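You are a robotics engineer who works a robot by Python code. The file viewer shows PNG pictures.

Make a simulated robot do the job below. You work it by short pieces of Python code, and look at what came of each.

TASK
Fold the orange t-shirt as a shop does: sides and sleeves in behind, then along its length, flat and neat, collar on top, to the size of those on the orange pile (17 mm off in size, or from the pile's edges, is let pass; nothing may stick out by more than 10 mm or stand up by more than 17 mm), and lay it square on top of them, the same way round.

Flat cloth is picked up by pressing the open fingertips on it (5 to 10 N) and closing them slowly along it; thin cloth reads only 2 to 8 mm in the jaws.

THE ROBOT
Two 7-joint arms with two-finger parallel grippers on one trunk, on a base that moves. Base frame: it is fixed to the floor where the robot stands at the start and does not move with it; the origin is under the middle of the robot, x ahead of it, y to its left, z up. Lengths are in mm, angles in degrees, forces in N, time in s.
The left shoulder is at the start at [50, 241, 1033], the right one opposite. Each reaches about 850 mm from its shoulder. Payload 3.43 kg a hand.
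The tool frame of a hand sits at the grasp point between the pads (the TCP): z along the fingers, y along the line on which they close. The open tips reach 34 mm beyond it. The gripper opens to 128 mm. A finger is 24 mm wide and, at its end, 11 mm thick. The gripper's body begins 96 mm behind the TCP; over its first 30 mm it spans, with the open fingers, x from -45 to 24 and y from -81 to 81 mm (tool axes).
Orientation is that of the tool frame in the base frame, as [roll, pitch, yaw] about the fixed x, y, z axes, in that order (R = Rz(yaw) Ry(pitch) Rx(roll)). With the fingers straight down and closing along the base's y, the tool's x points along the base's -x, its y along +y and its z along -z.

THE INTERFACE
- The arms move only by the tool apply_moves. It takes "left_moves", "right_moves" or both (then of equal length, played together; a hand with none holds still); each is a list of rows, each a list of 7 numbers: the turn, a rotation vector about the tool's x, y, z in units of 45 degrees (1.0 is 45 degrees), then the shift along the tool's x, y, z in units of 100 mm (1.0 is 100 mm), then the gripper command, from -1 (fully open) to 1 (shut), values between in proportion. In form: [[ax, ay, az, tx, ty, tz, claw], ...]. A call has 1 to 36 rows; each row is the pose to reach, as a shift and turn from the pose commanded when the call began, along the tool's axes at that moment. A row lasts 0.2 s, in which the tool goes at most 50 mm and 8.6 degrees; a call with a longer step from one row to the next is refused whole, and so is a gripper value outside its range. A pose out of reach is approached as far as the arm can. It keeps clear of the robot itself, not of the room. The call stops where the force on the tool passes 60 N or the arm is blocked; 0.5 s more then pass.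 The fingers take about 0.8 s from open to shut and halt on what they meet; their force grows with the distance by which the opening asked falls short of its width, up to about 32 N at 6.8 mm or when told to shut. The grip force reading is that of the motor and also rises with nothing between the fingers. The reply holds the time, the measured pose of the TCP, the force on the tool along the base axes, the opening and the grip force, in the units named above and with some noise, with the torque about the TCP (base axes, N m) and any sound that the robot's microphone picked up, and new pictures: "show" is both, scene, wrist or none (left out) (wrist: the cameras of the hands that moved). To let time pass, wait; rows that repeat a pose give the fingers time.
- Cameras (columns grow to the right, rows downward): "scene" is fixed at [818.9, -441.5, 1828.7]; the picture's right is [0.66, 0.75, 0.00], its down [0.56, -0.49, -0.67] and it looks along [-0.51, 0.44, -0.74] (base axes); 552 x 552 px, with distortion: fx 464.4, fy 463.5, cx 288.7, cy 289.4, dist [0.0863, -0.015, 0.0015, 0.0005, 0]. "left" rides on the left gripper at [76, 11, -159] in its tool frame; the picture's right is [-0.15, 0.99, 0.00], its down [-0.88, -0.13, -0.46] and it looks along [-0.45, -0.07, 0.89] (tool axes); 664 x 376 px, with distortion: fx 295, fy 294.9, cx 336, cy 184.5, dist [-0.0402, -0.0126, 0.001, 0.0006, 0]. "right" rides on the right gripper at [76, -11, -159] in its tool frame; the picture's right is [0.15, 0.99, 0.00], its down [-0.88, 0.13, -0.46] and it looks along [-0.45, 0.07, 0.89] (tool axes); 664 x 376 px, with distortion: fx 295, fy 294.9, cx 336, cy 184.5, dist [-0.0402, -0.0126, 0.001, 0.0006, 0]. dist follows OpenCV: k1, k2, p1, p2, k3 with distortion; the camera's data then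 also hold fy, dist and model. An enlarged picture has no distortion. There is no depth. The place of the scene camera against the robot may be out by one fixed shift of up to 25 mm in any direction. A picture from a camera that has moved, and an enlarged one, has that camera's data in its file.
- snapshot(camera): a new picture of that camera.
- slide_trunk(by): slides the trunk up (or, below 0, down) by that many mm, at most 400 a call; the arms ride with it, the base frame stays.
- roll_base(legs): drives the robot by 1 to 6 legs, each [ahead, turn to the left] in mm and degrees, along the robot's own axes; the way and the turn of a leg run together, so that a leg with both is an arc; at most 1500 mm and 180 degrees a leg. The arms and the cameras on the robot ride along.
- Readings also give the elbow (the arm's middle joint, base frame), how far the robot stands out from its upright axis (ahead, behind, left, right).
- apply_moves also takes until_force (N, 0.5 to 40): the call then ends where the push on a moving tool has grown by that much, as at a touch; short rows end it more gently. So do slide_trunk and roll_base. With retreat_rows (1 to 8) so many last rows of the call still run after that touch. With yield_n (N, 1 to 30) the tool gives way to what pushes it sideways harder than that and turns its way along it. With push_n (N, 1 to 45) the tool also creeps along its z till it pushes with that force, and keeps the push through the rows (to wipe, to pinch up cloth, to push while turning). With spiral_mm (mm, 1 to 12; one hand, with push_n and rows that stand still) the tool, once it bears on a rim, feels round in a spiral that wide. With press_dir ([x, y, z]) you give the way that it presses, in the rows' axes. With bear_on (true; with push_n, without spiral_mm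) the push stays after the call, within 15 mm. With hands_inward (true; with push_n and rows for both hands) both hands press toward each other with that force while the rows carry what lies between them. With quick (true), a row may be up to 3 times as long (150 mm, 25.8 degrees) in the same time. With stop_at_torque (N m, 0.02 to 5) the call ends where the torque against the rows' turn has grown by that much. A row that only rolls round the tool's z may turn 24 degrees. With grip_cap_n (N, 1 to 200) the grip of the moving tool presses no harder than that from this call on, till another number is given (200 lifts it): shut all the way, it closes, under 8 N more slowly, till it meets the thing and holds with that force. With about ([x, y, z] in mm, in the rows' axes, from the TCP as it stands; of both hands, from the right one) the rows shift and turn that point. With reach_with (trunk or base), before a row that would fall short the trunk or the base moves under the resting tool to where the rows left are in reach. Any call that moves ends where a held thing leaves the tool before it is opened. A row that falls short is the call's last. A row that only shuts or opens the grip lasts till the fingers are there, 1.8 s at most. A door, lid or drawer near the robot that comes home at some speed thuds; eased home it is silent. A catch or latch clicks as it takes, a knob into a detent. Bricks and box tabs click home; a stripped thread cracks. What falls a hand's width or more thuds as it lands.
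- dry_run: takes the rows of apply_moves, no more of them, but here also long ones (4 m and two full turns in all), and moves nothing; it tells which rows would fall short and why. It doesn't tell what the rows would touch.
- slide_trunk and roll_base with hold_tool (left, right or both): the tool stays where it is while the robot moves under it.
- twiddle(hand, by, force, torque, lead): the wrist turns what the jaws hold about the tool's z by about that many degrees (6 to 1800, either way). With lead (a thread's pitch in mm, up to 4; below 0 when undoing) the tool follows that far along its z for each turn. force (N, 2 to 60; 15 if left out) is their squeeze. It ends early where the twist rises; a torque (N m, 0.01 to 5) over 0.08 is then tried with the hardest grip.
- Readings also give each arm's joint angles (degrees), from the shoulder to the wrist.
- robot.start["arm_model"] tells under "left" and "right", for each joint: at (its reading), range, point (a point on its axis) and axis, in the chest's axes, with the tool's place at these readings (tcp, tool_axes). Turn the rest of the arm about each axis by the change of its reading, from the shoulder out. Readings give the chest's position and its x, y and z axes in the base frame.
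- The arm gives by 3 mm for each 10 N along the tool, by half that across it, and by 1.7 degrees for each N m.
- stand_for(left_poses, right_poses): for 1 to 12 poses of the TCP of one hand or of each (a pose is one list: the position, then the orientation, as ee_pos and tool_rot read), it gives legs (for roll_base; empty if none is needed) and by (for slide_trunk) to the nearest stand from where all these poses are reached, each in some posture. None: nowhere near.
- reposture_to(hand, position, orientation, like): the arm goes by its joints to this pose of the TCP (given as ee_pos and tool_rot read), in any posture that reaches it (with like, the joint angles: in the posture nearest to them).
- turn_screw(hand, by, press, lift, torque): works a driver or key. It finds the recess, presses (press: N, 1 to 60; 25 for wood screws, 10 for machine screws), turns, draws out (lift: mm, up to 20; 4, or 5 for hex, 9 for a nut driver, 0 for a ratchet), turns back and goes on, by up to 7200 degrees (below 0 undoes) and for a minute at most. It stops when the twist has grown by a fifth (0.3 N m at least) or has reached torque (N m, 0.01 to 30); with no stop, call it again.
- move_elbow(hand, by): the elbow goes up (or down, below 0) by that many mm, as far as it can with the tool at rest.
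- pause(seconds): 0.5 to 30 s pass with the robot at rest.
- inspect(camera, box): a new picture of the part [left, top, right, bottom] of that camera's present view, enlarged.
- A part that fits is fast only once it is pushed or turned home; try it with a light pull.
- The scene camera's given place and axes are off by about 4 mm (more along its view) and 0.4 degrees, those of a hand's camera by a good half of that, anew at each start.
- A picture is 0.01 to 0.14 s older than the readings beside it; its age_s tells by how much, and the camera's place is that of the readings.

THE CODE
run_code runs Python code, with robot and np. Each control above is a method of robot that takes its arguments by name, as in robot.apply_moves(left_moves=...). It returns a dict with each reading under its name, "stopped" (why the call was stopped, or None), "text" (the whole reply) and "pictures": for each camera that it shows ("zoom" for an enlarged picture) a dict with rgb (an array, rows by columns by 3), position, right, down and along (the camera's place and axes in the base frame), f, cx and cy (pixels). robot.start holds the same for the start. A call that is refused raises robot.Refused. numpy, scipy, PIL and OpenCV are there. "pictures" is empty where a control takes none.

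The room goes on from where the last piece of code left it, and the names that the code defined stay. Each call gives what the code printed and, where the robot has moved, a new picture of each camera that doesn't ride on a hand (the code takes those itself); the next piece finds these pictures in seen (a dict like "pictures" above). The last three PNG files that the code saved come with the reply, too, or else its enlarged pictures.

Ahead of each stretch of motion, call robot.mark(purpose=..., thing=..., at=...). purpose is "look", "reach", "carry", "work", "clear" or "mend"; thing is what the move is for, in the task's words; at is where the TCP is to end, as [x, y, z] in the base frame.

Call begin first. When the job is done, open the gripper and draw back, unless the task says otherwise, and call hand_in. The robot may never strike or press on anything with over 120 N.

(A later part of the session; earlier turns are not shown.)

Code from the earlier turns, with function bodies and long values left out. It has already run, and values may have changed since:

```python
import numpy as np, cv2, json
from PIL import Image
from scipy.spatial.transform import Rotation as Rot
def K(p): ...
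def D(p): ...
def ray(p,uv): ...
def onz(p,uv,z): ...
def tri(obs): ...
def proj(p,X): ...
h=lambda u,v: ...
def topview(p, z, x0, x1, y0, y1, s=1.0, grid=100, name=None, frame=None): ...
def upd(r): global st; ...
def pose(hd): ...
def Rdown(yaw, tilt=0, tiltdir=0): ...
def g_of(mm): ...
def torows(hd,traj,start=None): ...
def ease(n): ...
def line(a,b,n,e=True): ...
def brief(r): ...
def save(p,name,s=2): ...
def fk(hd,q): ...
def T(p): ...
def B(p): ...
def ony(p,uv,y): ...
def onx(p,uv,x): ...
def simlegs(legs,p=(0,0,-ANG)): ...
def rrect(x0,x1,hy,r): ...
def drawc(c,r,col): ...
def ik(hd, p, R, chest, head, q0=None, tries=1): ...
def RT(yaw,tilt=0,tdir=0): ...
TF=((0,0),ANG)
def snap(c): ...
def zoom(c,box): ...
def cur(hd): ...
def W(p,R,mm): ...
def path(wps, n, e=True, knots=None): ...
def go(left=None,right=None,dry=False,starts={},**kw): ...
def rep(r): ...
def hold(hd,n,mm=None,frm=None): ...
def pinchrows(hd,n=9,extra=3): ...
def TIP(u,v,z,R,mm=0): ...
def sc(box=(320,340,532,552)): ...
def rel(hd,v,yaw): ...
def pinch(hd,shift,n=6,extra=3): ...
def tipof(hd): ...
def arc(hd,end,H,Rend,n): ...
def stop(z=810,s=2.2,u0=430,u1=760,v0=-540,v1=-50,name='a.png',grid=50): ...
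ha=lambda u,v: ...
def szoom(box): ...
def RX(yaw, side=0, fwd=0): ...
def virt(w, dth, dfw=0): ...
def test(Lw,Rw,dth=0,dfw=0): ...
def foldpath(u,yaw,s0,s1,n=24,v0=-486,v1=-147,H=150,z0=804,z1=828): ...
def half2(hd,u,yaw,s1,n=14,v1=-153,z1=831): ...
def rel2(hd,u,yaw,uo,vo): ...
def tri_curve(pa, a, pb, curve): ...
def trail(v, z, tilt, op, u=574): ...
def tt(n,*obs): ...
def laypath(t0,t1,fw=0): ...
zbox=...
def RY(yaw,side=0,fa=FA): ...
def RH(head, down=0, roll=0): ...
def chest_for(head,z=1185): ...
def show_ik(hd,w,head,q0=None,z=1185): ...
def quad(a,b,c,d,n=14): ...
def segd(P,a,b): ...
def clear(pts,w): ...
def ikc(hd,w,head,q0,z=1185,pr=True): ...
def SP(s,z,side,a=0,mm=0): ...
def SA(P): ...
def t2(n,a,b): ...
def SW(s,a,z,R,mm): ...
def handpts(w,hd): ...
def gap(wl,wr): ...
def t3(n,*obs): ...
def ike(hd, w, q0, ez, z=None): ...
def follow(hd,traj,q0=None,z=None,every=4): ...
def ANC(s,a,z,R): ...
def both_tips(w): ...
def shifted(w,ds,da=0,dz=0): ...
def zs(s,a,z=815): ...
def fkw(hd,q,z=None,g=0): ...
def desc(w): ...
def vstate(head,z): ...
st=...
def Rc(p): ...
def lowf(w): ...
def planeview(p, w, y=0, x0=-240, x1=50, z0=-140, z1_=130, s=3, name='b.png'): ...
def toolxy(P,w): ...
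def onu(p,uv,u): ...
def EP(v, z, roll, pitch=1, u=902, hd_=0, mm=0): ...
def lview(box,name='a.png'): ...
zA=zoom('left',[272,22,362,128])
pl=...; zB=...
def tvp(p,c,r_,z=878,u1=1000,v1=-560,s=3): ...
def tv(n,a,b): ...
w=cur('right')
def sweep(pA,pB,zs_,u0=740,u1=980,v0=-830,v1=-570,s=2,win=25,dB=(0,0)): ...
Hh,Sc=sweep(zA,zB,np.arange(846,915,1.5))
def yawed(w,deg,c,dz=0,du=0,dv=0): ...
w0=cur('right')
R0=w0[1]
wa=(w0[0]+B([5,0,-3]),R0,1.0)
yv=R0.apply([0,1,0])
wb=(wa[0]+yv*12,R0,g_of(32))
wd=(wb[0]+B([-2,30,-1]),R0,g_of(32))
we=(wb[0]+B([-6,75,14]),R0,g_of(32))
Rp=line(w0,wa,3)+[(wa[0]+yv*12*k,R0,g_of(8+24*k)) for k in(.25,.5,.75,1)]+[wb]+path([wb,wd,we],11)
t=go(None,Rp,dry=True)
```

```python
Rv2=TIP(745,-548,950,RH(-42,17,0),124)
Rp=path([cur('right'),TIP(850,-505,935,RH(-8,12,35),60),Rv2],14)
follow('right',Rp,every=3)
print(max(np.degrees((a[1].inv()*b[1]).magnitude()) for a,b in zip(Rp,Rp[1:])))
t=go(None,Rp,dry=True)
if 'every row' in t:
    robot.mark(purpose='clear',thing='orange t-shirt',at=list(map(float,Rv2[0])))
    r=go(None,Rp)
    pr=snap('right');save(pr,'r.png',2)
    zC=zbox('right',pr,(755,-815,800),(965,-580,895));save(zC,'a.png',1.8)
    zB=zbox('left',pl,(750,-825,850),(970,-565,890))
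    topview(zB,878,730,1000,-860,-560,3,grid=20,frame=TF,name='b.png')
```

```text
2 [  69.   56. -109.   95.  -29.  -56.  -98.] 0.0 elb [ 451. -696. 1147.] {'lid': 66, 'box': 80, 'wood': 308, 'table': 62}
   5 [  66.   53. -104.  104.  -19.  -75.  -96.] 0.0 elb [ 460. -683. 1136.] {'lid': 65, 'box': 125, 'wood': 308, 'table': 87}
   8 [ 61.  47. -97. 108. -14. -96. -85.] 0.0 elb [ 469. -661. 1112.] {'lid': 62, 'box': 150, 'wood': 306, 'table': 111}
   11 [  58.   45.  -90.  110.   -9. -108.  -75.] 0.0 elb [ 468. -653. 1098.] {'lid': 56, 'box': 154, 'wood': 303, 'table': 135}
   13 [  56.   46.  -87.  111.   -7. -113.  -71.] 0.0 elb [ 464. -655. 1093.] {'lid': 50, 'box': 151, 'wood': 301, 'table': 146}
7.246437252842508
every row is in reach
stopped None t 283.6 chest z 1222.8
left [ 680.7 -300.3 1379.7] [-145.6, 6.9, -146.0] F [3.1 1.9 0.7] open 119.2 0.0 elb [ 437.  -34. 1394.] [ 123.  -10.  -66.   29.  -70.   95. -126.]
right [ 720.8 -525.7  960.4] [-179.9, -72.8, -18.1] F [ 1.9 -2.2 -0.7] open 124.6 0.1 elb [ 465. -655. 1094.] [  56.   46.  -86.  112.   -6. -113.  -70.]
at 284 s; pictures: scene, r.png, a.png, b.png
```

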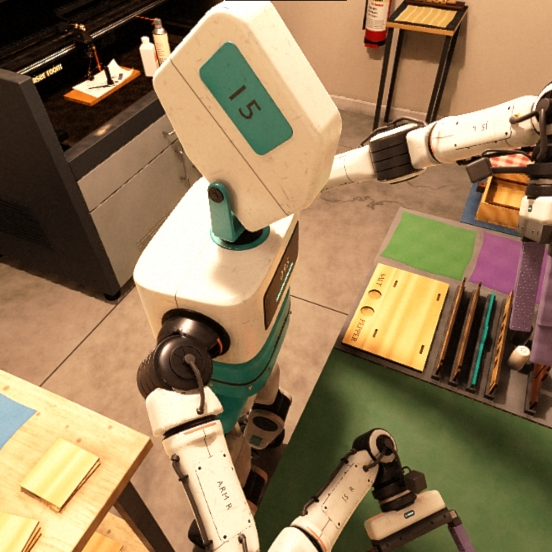

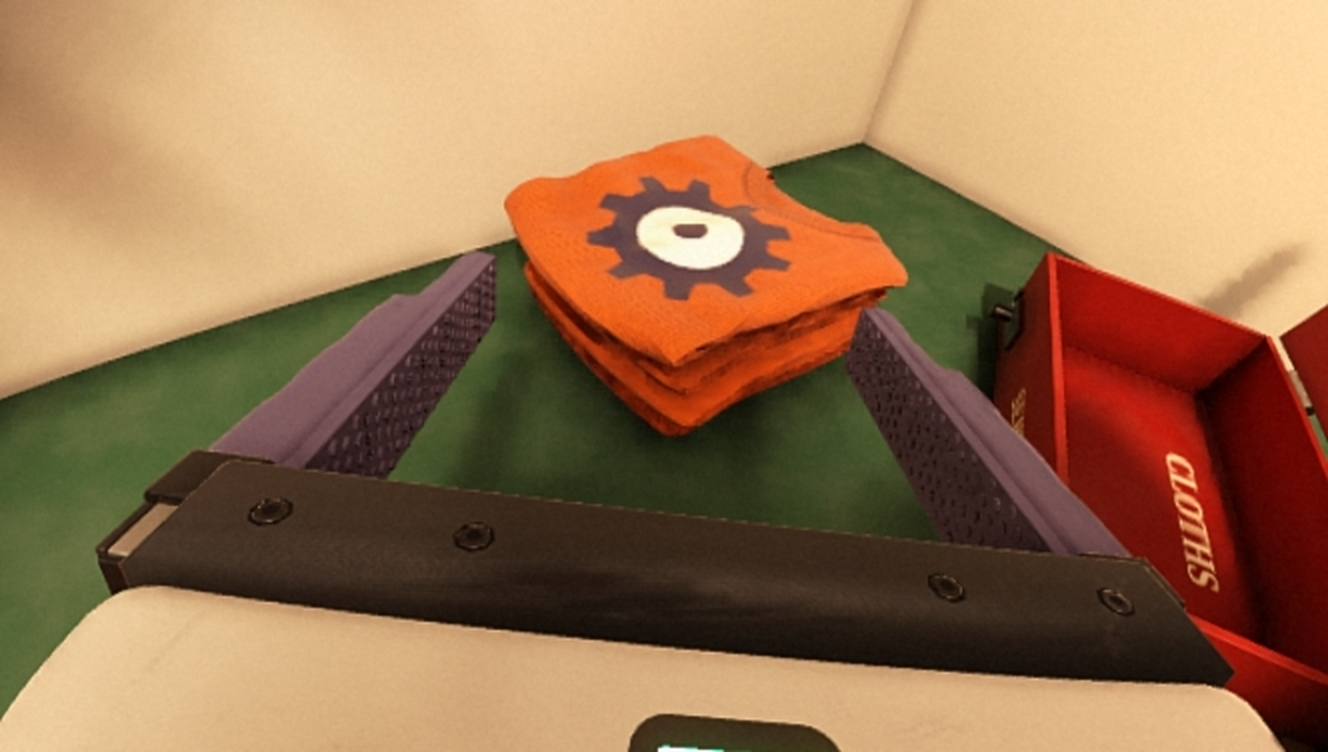

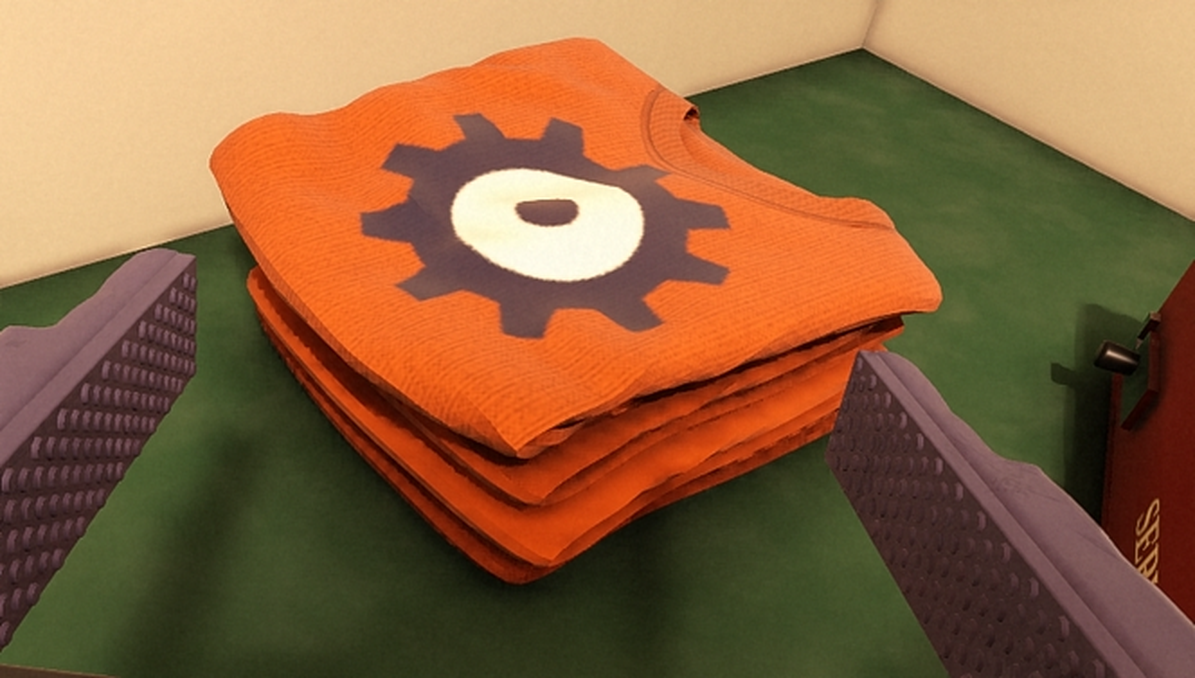

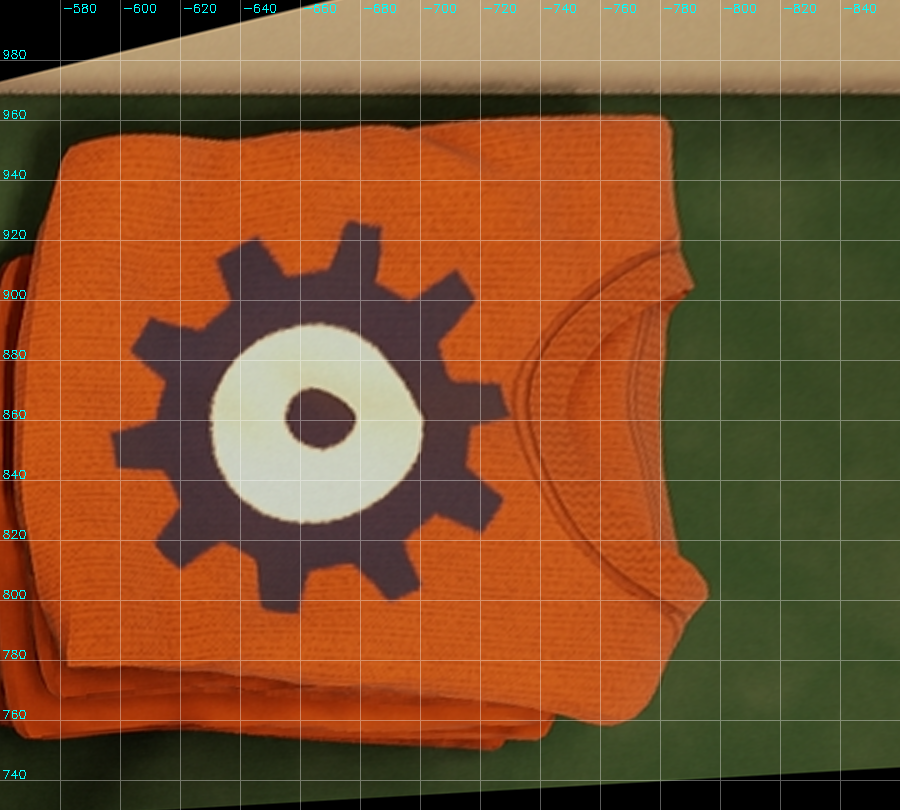

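```python
def tc(n,b,c,zc=None,sc=1.8):
    X,e=tri([tvp(zB,*b),(zc or zC,np.array(c)/sc)]);print(n,T(X),np.round(e,1));return T(X)
for n,b,c in (('pile near corner',(55,695),(535,503)),('pile2 near corner',(24,736),(548,565)),('fold near',(68,664),(517,449)),('fold far',(70,150),(211,158)),('far shoulder',(669,120),(597,41)),('far tip',(693,287),(697,108)),('near tip',(708,598),(880,207)),('near shoulder',(635,717),(941,300)),('gear c',(320,418),(548,212)),
 ('t1',(349,220),(454,115)),('t1b',(381,227),(481,114)),('t2',(458,270),(551,118)),('t2b',(475,297),(581,127)),('t3',(499,384),(648,164)),('t3b',(510,414),(668,175)),('t4',(503,498),(724,207)),('t4b',(483,532),(729,228)),('t5',(421,584),(729,268)),('t5b',(390,601),(718,286)),('t6',(297,613),(660,323)),('t6b',(261,610),(633,332)),('t7',(181,569),(542,338)),('t7b',(154,543),(504,334)),('t8',(115,468),(422,300)),('t8b',(111,433),(399,286)),('t9',(131,350),(362,235)),('t9b',(151,317),(361,213)),('t10',(217,258),(381,167)),('t10b',(257,237),(397,144))):tc(n,b,c)
print('far silhouette on u=940:',[onu(zC,np.array(a)/1.8,940).round() for a in ((240,125),(270,114),(320,114),(380,88),(430,75),(480,58),(540,43),(585,38))])
print('wall corner',T(onz(pr,h(864,142),799)))
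z5=zoom('right',[320,125,460,200]);save(z5,'a.png',1.8)
z6=zoom('right',[245,80,345,195]);save(z6,'c.png',1.6)
```

```text
pile near corner [ 775.5 -595.2  853.2] [2.3 2.3]
pile2 near corner [ 768.  -598.4  829.5] [2.8 2.8]
fold near [ 777.5 -584.7  879.1] [2.6 2.6]
fold far [ 949.9 -585.6  878.5] [2.3 2.3]
far shoulder [ 951.1 -773.4  890.7] [2.1 2.1]
far tip [ 903.  -792.7  878.1] [2.1 2.1]
near tip [ 797.6 -784.5  889.4] [1.4 1.4]
near shoulder [ 760.2 -775.1  875.1] [1.9 1.9]
gear c [ 854.  -660.1  890.3] [2.4 2.4]
t1 [ 916.9 -667.   894. ] [2.4 2.4]
t1b [ 915.1 -678.4  892.9] [2.6 2.6]
t2 [ 900.9 -702.2  893.4] [1.8 1.8]
t2b [ 892.3 -709.3  892.3] [2.6 2.6]
t3 [ 865.7 -720.8  887.8] [2.8 2.8]
t3b [ 856.6 -724.   887.2] [1.9 1.9]
t4 [ 825.9 -718.1  892.5] [3. 3.]
t4b [ 815.9 -711.6  891.5] [2. 2.]
t5 [ 798.2 -690.8  892.6] [2.5 2.5]
t5b [ 793.3 -681.   891.8] [2. 2.]
t6 [ 790.6 -652.6  889.1] [1.8 1.8]
t6b [ 791.4 -640.9  889.5] [2.1 2.1]
t7 [ 806.8 -618.2  884.8] [2.3 2.3]
t7b [ 816.6 -611.4  882. ] [2.5 2.5]
t8 [ 841.4 -598.3  882.9] [2.7 2.7]
t8b [ 854.7 -599.3  879.2] [2.8 2.8]
t9 [ 881.4 -603.8  881.5] [2.1 2.1]
t9b [ 892.  -610.3  882. ] [2.2 2.2]
t10 [ 909.6 -630.1  885.3] [2.4 2.4]
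t10b [ 913.9 -639.8  889.9] [2.2 2.2]
far silhouette on u=940: [array([ 940., -595.,  895.]), array([ 940., -606.,  897.]), array([ 940., -627.,  893.]), array([ 940., -652.,  898.]), array([ 940., -675.,  898.]), array([ 940., -700.,  901.]), array([ 940., -731.,  902.]), array([ 940., -757.,  900.])]
wall corner [ 1022.8 -1129.6   799. ]
at 284 s; pictures: a.png, c.png
```

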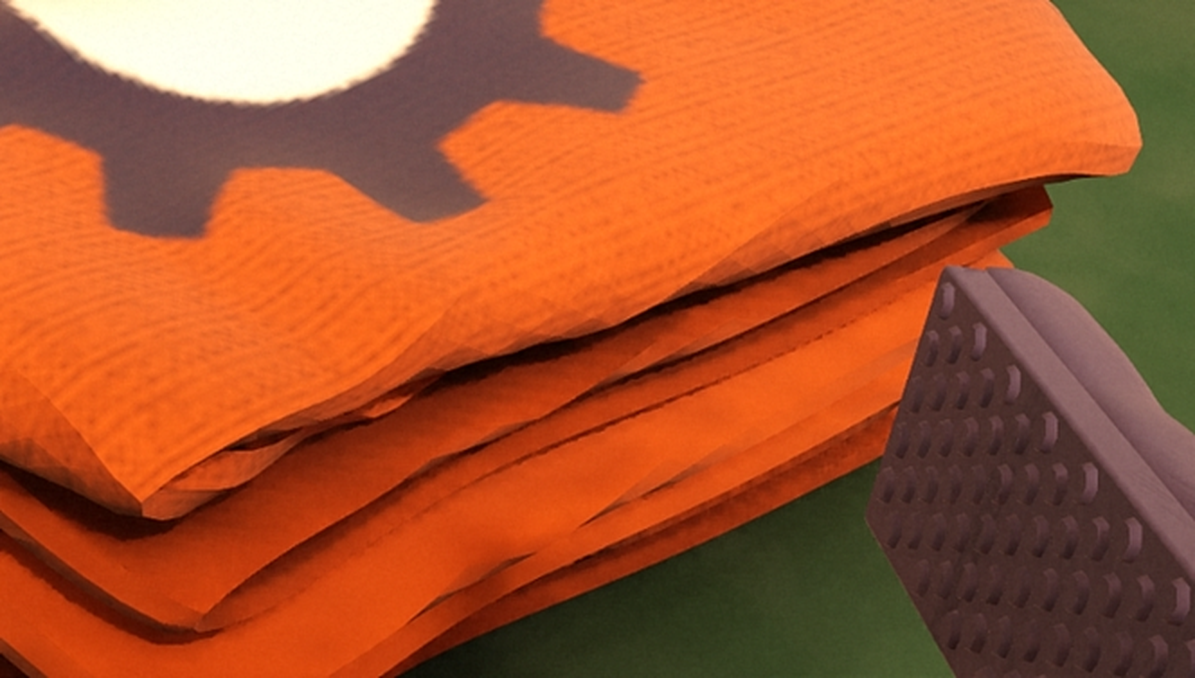

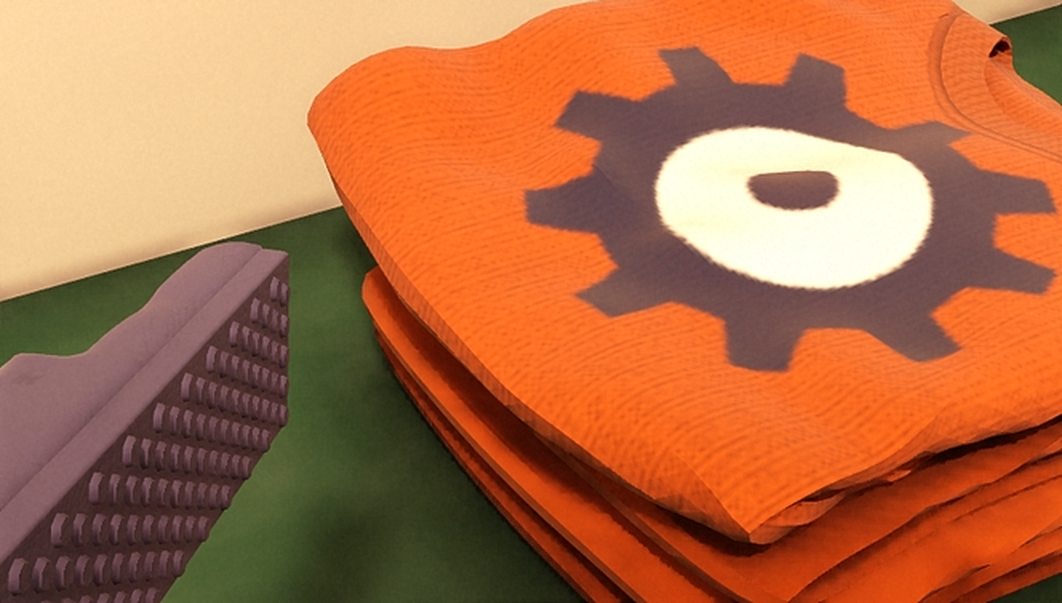

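```python
Rpat=RH(-22,30,0)
def PAT(u,v,z,mm=50,R=None):
    R=R or Rpat;return (B([u,v,z])-R.apply([-12,0,34]),R,g_of(mm))
Rp=path([cur('right'),PAT(805,-690,925),PAT(823,-732,903),PAT(824,-733,886)],13)
follow('right',Rp+line(Rp[-1],PAT(824,-733,862),3),every=4)
t=go(None,Rp+[PAT(831,-744,862)],dry=True)
def lowz():
    p_,R_=pose('right');return T(p_+R_.apply([-12,0,34]))
if 'every row' in t:
    robot.mark(purpose='work',thing='orange t-shirt',at=list(map(float,PAT(831,-744,868)[0])))
    r=go(None,Rp)
    r=go(None,line(cur('right'),PAT(824,-733,858),7,e=False),until_force=7);print(lowz())
    pr=snap('right');save(pr,'r.png',2)
    zB=zbox('left',pl,(750,-825,850),(970,-565,890))
    topview(zB,878,730,1000,-860,-560,3,grid=20,frame=TF,name='b.png')
```

```text
3 [ 57.  57. -85. 115.  -2. -97. -73.] 0.0 elb [ 433. -702. 1123.] {'lid': 35, 'box': 127, 'wood': 304, 'table': 153}
   7 [ 59.  73. -84. 111.   5. -68. -80.] 0.0 elb [ 378. -751. 1168.] {'lid': 63, 'box': 116, 'wood': 308, 'table': 160}
   11 [ 58.  76. -85.  95.   8. -45. -84.] 0.0 elb [ 364. -758. 1176.] {'lid': 62, 'box': 95, 'wood': 308, 'table': 139}
   15 [ 54.  73. -86.  90.   2. -43. -78.] 0.0 elb [ 375. -751. 1159.] {'lid': 46, 'box': 62, 'wood': 306, 'table': 99}
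every row is in reach
stopped None t 286.7 chest z 1222.7
left [ 680.6 -300.3 1379.8] [-145.6, 6.9, -146.0] F [3.6 0.6 0. ] open 119.2 0.0 elb [ 437.  -35. 1394.] [ 123.  -10.  -66.   29.  -70.   95. -126.]
right [ 803.  -724.   913.1] [179.8, -60.2, 2.3] F [ 1.8 -3.   0.3] open 49.8 0.1 elb [ 369. -755. 1169.] [ 56.  75. -84.  93.   5. -44. -81.]
stopped stopped in row 7 (right hand): the force on the tool changed by as much as was asked; the commanded pose now lies on the row's line, as far along as the tool got t 288.5 chest z 1222.6
left [ 680.1 -299.6 1380. ] [-145.6, 6.9, -146.0] F [2.4 1.4 1.1] open 119.2 0.0 elb [ 437.  -35. 1394.] [ 123.  -10.  -66.   29.  -70.   95. -126.]
right [ 803.  -724.7  899.7] [179.9, -60.7, 2.2] F [ 0.8 -2.4  0.8] open 49.8 0.0 elb [ 372. -753. 1162.] [ 54.  74. -84.  91.   2. -43. -78.]
: [[0.8483, 0.5294, 0.0005], [-0.5294, 0.8483, -0.0006], [-0.0007, 0.0002, 1.0]]
stops so far: 1
stopped in row 7 (right hand): the force on the tool changed by as much as was asked; the commanded pose now lies on the row's line, as far along as the tool got
[ 825.  -733.7  872.6]
at 289 s; pictures: scene, r.png, b.png
```

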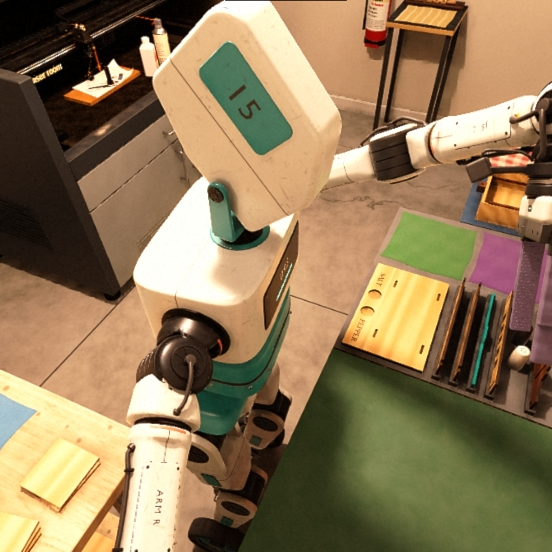

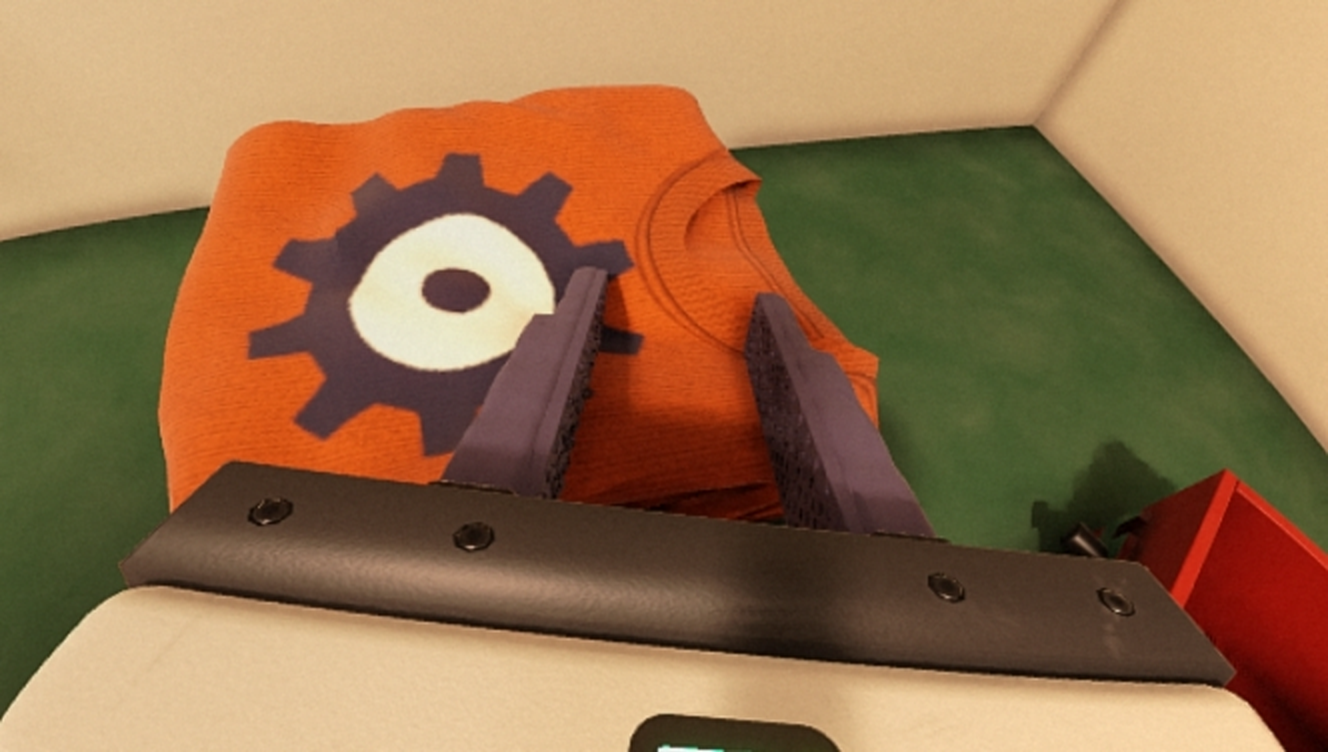

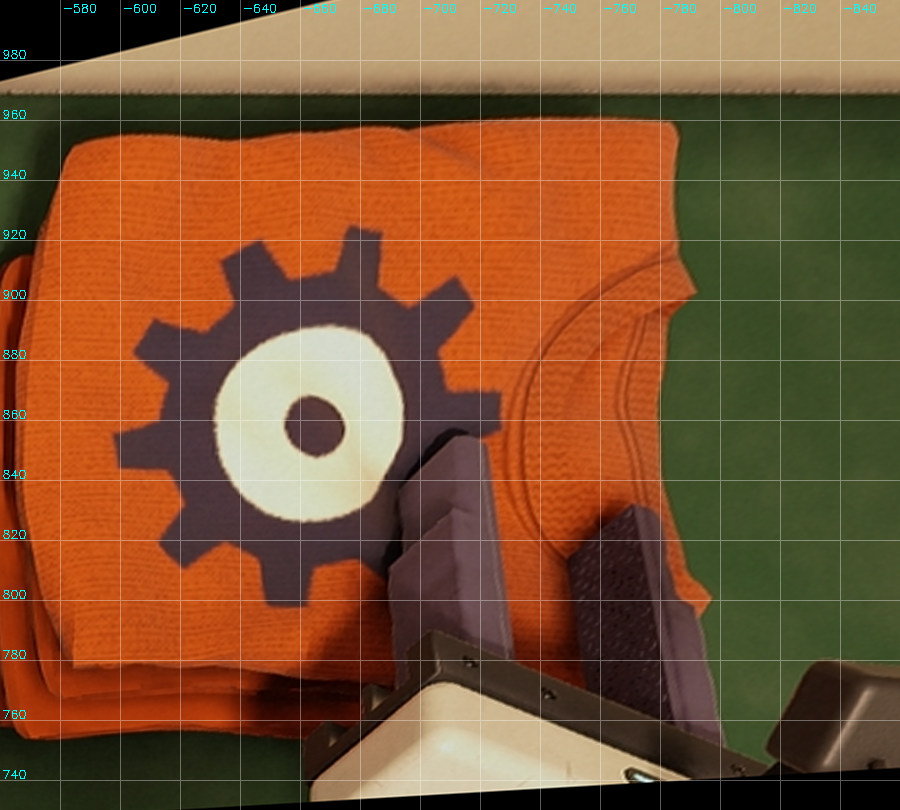

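```python
w0=cur('right')
w1=(w0[0]+B([6,-11,0]),w0[1],w0[2])
Rp=line(w0,w1,5)+path([w1,PAT(831,-745,897),PAT(870,-738,916),PAT(918,-732,912)],9)
follow('right',Rp,every=5)
t=go(None,Rp+[PAT(922,-732,862)],dry=True)
if 'every row' in t:
    robot.mark(purpose='work',thing='orange t-shirt',at=list(map(float,Rp[-1][0])))
    r=go(None,Rp)
    pr=snap('right');save(pr,'r.png',2)
    zB=zbox('left',pl,(750,-825,850),(970,-565,890))
    topview(zB,878,730,1000,-860,-560,3,grid=20,frame=TF,name='b.png')
```

```text
4 [ 54.  73. -84.  89.   3. -41. -79.] 0.0 elb [ 372. -751. 1161.] {'lid': 48, 'box': 70, 'wood': 306, 'table': 108}
   9 [ 62.  71. -83.  85.  15. -42. -93.] 0.0 elb [ 390. -744. 1168.] {'lid': 63, 'box': 127, 'wood': 308, 'table': 153}
   13 [ 65.  61. -83.  71.  19. -38. -98.] 0.0 elb [ 430. -715. 1154.] {'lid': 60, 'box': 155, 'wood': 308, 'table': 149}
every row is in reach
stopped None t 291.8 chest z 1222.7
left [ 680.7 -300.3 1379.9] [-145.6, 6.9, -146.0] F [2.9 1.1 0.1] open 119.2 0.2 elb [ 437.  -35. 1394.] [ 123.  -10.  -66.   29.  -70.   95. -126.]
right [ 895.6 -723.1  935.9] [179.7, -59.1, 2.6] F [-0.5 -3.1  0.2] open 49.8 0.1 elb [ 430. -715. 1153.] [  64.   62.  -82.   71.   20.  -38. -100.]
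at 292 s; pictures: scene, r.png, b.png
```

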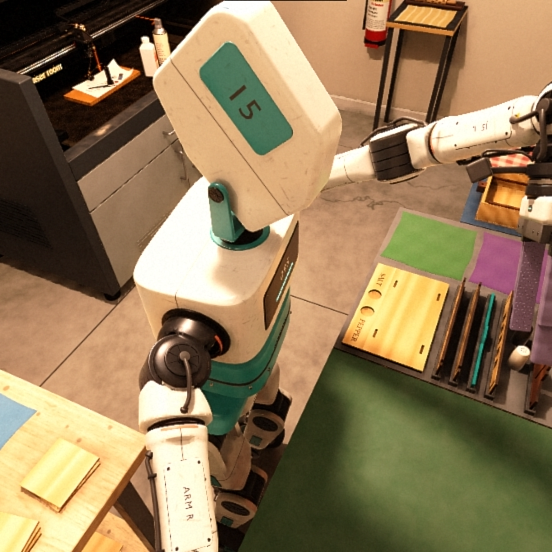

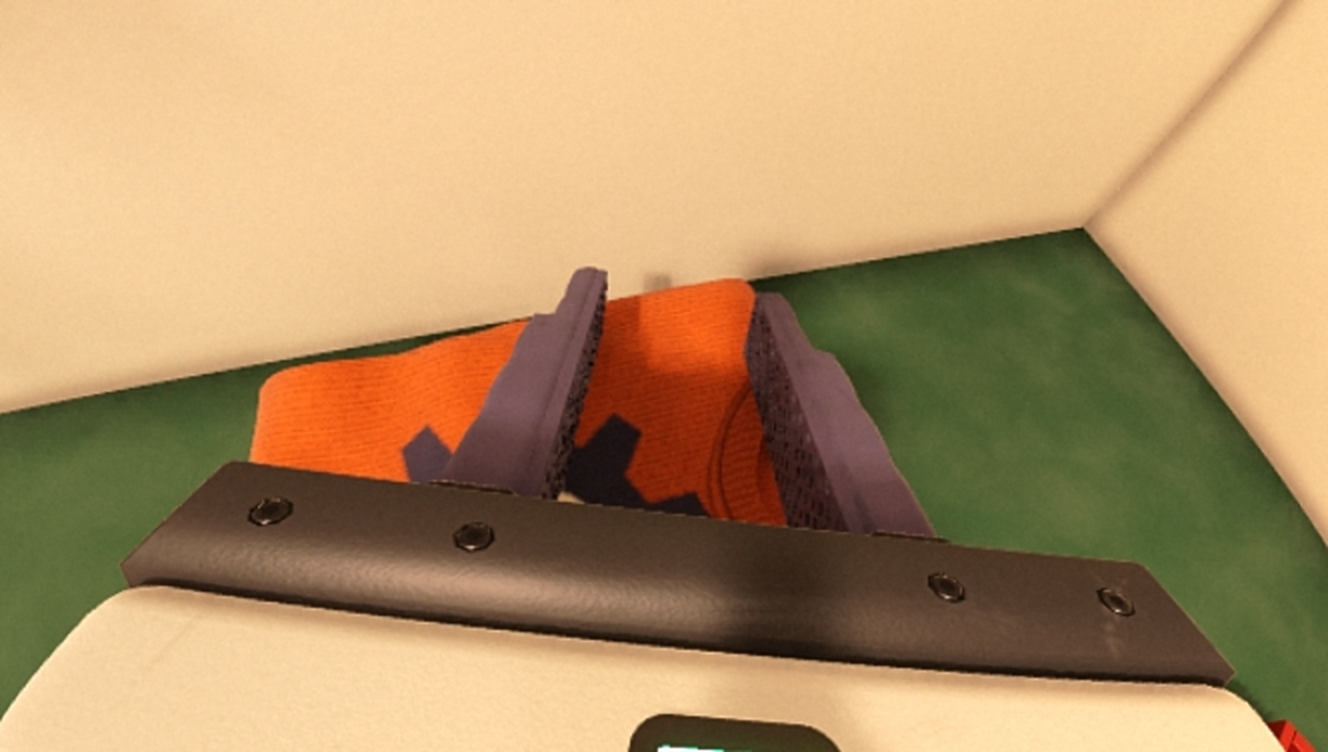

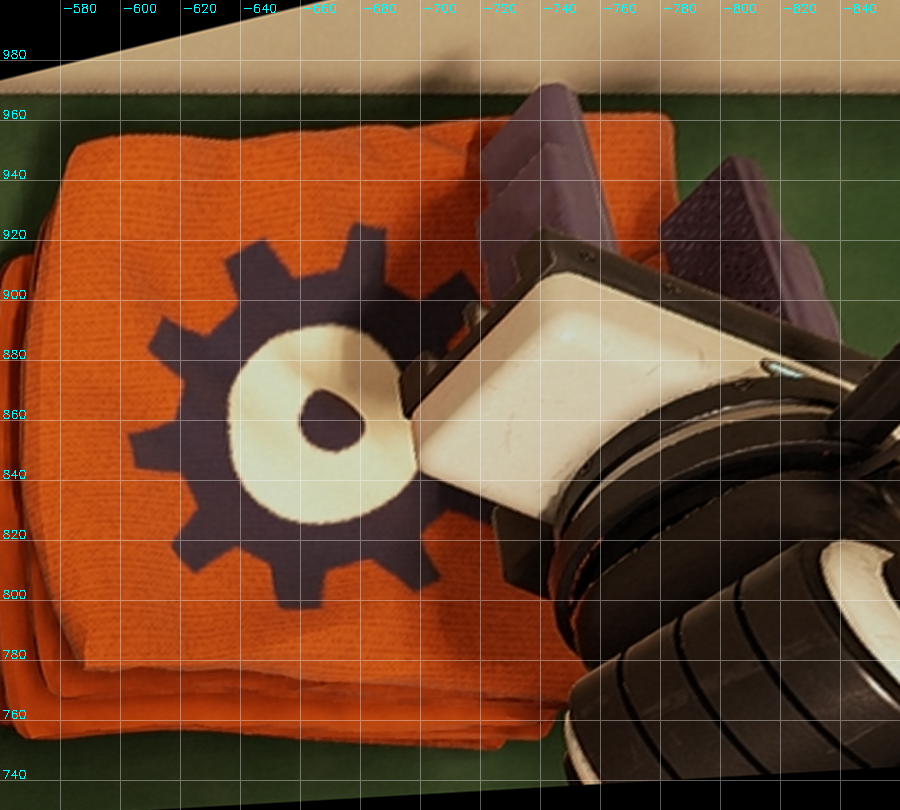

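```python
robot.mark(purpose='work',thing='orange t-shirt',at=list(map(float,PAT(924,-738,870)[0])))
r=go(None,path([cur('right'),PAT(922,-729,892),PAT(923,-729,858)],10,e=False),until_force=8);print(lowz())
zB=zbox('left',pl,(750,-825,850),(970,-565,890))
topview(zB,878,730,1000,-860,-560,3,grid=20,frame=TF,name='a.png')
w0=cur('right');w1=(w0[0]+B([1,-10,-1.5]),w0[1],w0[2])
Rp=path([w0,(w0[0]+B([0,-2,-1.5]),w0[1],w0[2]),w1],5)+path([w1,PAT(924,-738,897),PAT(923,-700,912),PAT(922,-668,906)],8)
t=go(None,Rp,dry=True)
if 'every row' in t:
    r=go(None,Rp)
    pr=snap('right');save(pr,'r.png',2)
    zB=zbox('left',pl,(750,-825,850),(970,-565,890))
    topview(zB,878,730,1000,-860,-560,3,grid=20,frame=TF,name='b.png')
```

```text
stopped stopped in row 10 (right hand): the force on the tool changed by as much as was asked; the commanded pose now lies on the row's line, as far along as the tool got t 294.4 chest z 1222.6
left [ 680.  -299.8 1380. ] [-145.6, 6.9, -146.0] F [1.8 2.1 1.5] open 119.2 0.2 elb [ 437.  -34. 1394.] [ 123.  -10.  -66.   29.  -70.   95. -126.]
right [ 902.2 -720.8  899.4] [-179.1, -60.5, 1.0] F [-1.5 -0.6  0.7] open 49.7 0.0 elb [ 441. -700. 1131.] [ 59.  57. -81.  64.  12. -35. -93.]
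: [[0.8483, 0.5295, 0.0007], [-0.5295, 0.8483, -0.0005], [-0.0008, 0.0001, 1.0]]
stops so far: 1
stopped in row 10 (right hand): the force on the tool changed by as much as was asked; the commanded pose now lies on the row's line, as far along as the tool got
[ 924.2 -729.6  872.2]
every row is in reach
stopped None t 297.5 chest z 1222.7
left [ 680.6 -300.5 1379.8] [-145.6, 6.9, -146.0] F [2.3 1.9 2.8] open 119.2 0.0 elb [ 437.  -35. 1394.] [ 123.  -10.  -66.   29.  -70.   95. -126.]
right [ 900.2 -659.   931.1] [179.4, -59.6, 2.8] F [ 1.3 -2.2 -1.8] open 49.8 0.0 elb [ 448. -696. 1140.] [ 63.  56. -81.  75.  15. -47. -96.]
at 297 s; pictures: scene, a.png, r.png, b.png
```

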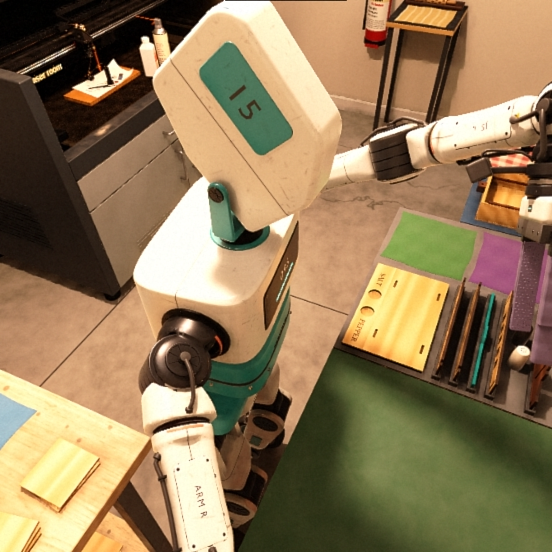

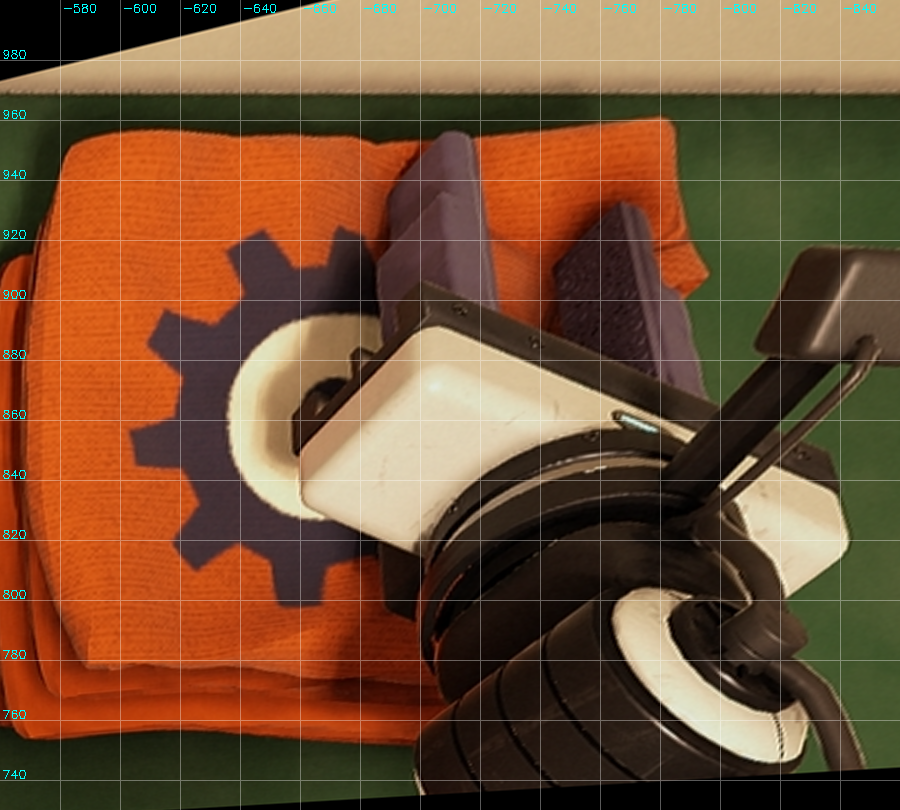

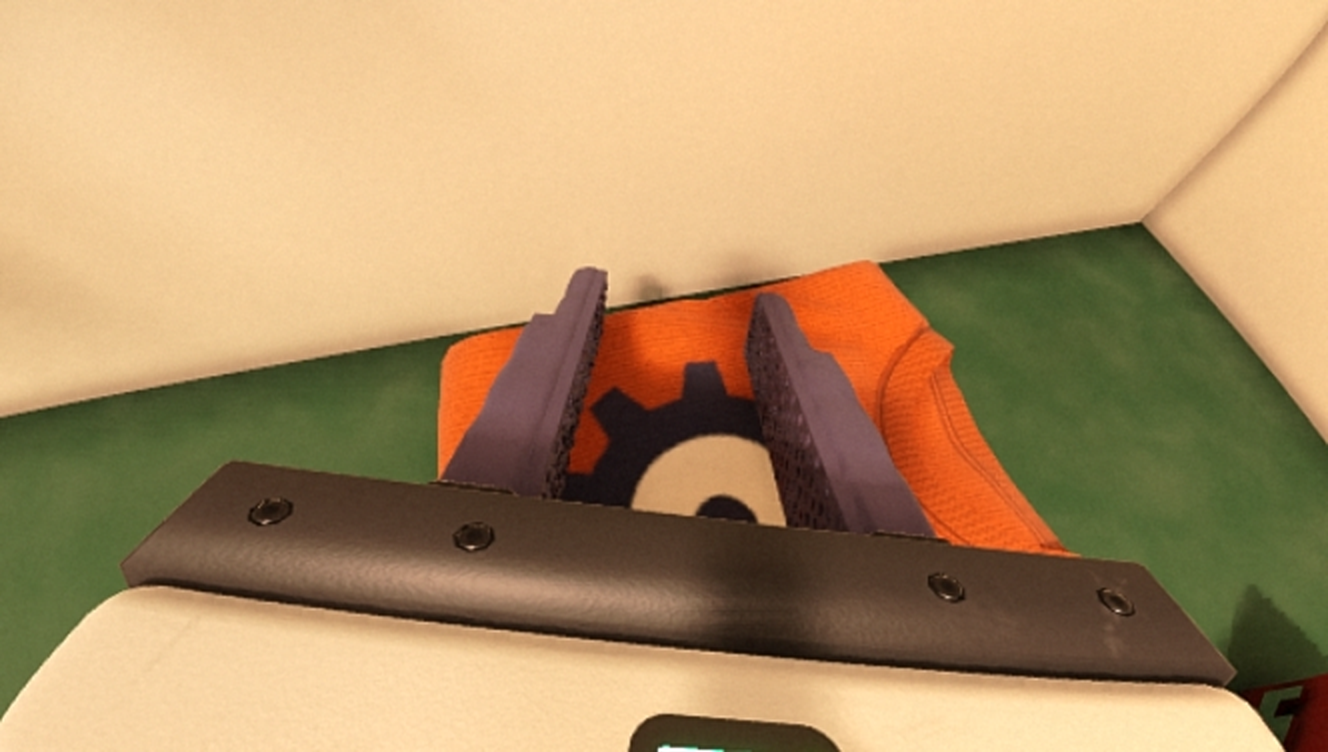

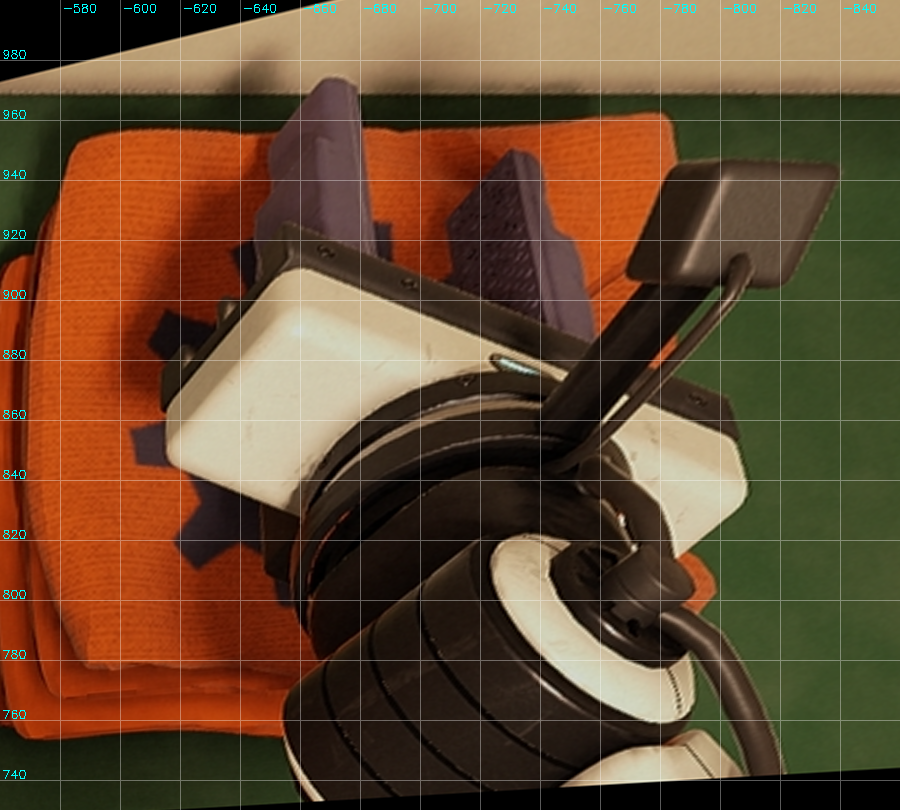

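```python
for n,b,c in (('far shoulder',(669,117),(872,263)),('fold far',(78,146),(447,350)),('t1b',(391,226),(715,362)),('t10',(231,248),(591,408))):tc(n,b,c,pr,2)
zD=zoom('right',[205,115,500,282]);save(zD,'a.png',1.8)
```

```text
far shoulder [ 967.7 -793.9  869.2] [2.1 2.1]
fold far [ 955.8 -589.4  873.3] [1.4 1.4]
t1b [ 928.2 -694.8  872.3] [0.3 0.3]
t10 [ 918.3 -638.7  875.2] [0.5 0.5]
at 297 s; pictures: a.png
```

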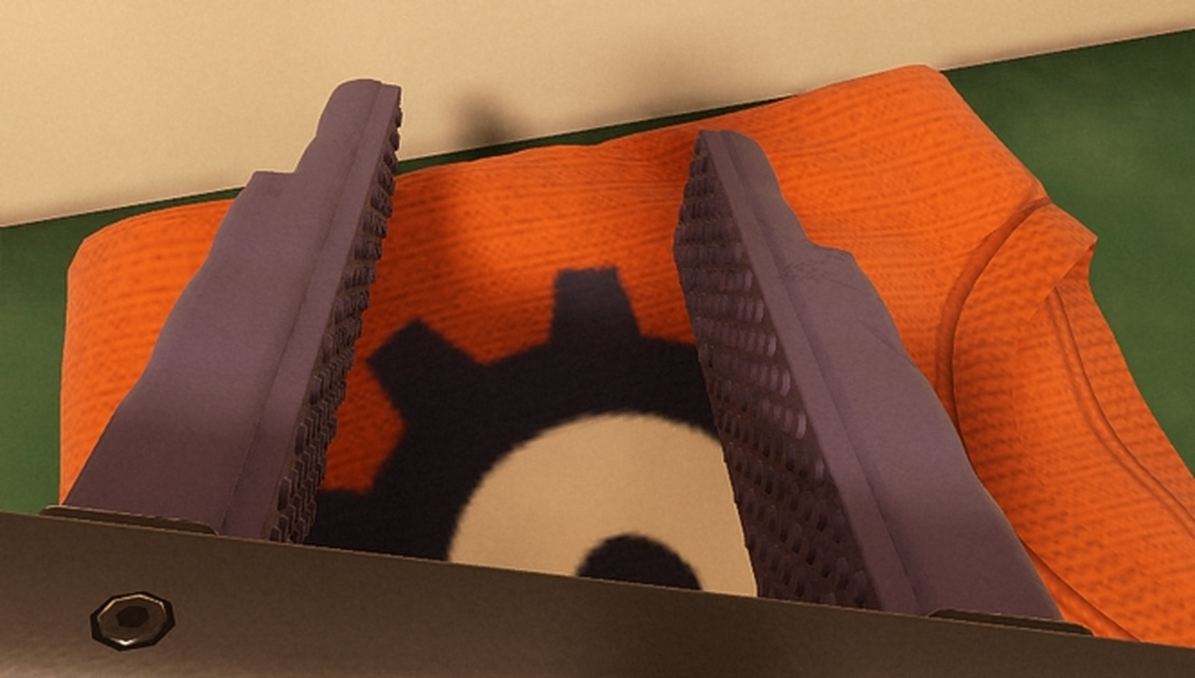

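```python
w=cur('right');op=st['right_opening']
def to_tv(p,P,z=878):
    uv=np.array(proj(p,P));Q=T(onz(p,uv,z));return np.round([(-560-Q[1])*3,(1000-Q[0])*3])
for n,c in (('R pad top',(12,op/2,34)),('R pad bottom',(-12,op/2,34)),('L pad top',(12,-op/2,34)),('L outer bottom',(-12,-op/2-11,34)),('L outer top',(12,-op/2-11,34))):
    P=w[0]+w[1].apply(c);print(n,to_tv(zB,P),'right cam',np.round(np.array(proj(zD,P))*1.8))
zE=zbox('left',pl,(890,-760,880),(965,-630,935))
im=Image.fromarray(zE['rgb']).resize((int(zE['rgb'].shape[1]*1.8),int(zE['rgb'].shape[0]*1.8)),Image.LANCZOS);a=np.array(im)
for c in ((12,op/2,34),(-12,op/2,34),(12,-op/2,34),(-12,-op/2-11,34),(12,-op/2-11,34),(12,op/2+11,34)):
    u_,v_=proj(zE,w[0]+w[1].apply(c));cv2.circle(a,(int(u_*1.8),int(v_*1.8)),4,(0,255,255),1)
Image.fromarray(a).save('b.png');print(zE['f'],np.linalg.norm(np.array(zE['position'])-w[0]))
```

```text
R pad top [522. 143.] right cam [685. 129.]
R pad bottom [454. 219.] right cam [658. 252.]
L pad top [372.  84.] right cam [399.  88.]
L outer bottom [277. 148.] right cam [325. 207.]
L outer top [338.  71.] right cam [334.  79.]
2615.3 786.4708322627101
at 297 s; pictures: b.png
```

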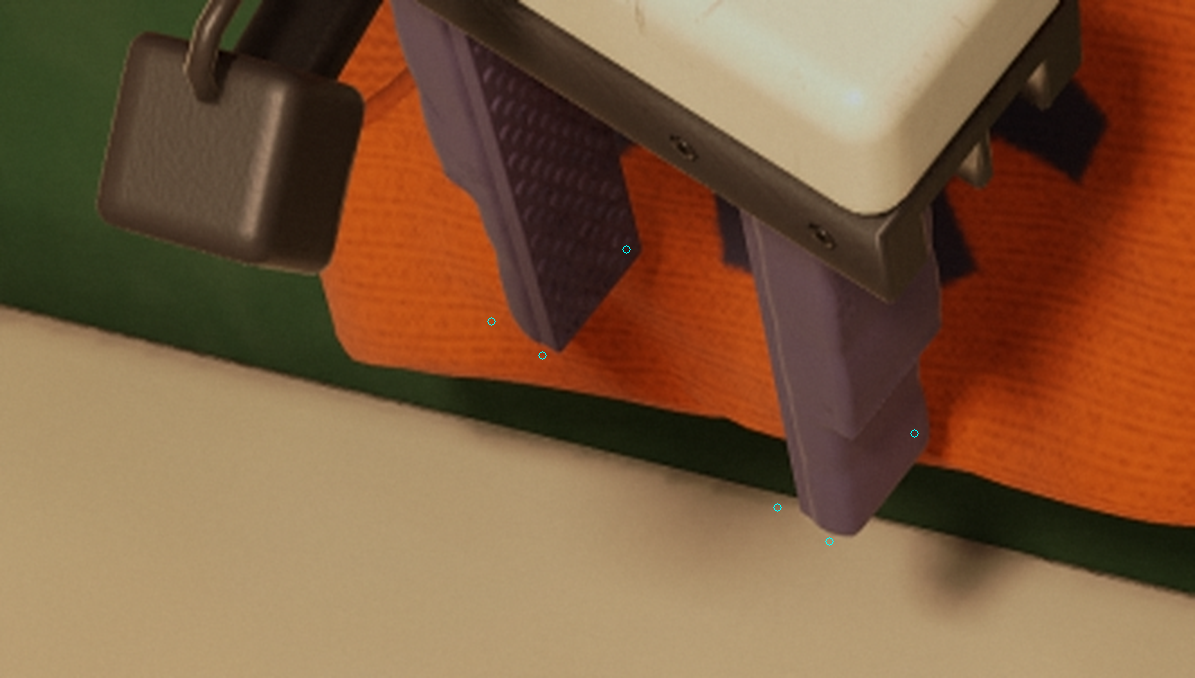

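```python
SH=-2.9*np.array(zE['right']);print(T(SH))
def tc(n,b,c,zc=None,sc=1.8):
    p,uv=tvp(zB,*b);p=dict(p);p['position']=np.array(p['position'])+SH
    X,e=tri([(p,uv),(zc or zC,np.array(c)/sc)]);print(n,T(X),np.round(e,1));return T(X)
print('before patting')
for n,b,c in (('pile near corner',(55,695),(535,503)),('pile2 near corner',(24,736),(548,565)),('fold near',(68,664),(517,449)),('fold far',(70,150),(211,158)),('far shoulder',(669,120),(597,41)),('far tip',(693,287),(697,108)),('near shoulder',(635,717),(941,300)),('gear c',(320,418),(548,212)),('t1b',(381,227),(481,114)),('t10',(217,258),(381,167)),('t5',(421,584),(729,268))):tc(n,b,c)
print('now')
for n,b,c in (('far shoulder',(669,117),(938,68)),('fold far',(78,146),(79,243)),('t1b',(391,226),(619,266)),('t10',(231,248),(367,360))):tc(n,b,c,zD,1.8)
```

```text
[-0.2 -2.4  1.6]
before patting
pile near corner [ 777.1 -598.9  850.1] [0.9 0.9]
pile2 near corner [ 769.8 -602.5  825.7] [1.5 1.5]
fold near [ 779.1 -588.1  876.7] [1.2 1.2]
fold far [ 950.5 -587.3  878.6] [0.9 0.9]
far shoulder [ 953.3 -777.4  889.3] [0.9 0.9]
far tip [ 905.4 -797.7  875.9] [1.1 1.1]
near shoulder [ 762.3 -782.5  870.8] [1.3 1.3]
gear c [ 855.9 -663.7  888.5] [1.1 1.1]
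t1b [ 916.8 -681.5  891.8] [1.3 1.3]
t10 [ 910.9 -632.6  884.5] [1. 1.]
t5 [ 800.5 -696.3  889.3] [1.5 1.5]
now
far shoulder [ 967.  -795.4  870.8] [1.4 1.4]
fold far [ 953.4 -590.   877.6] [0.9 0.9]
t1b [ 924.5 -692.7  879.7] [0.1 0.1]
t10 [ 915.  -637.6  882. ] [0.7 0.7]
at 297 s; pictures: none, as the robot has not moved
```

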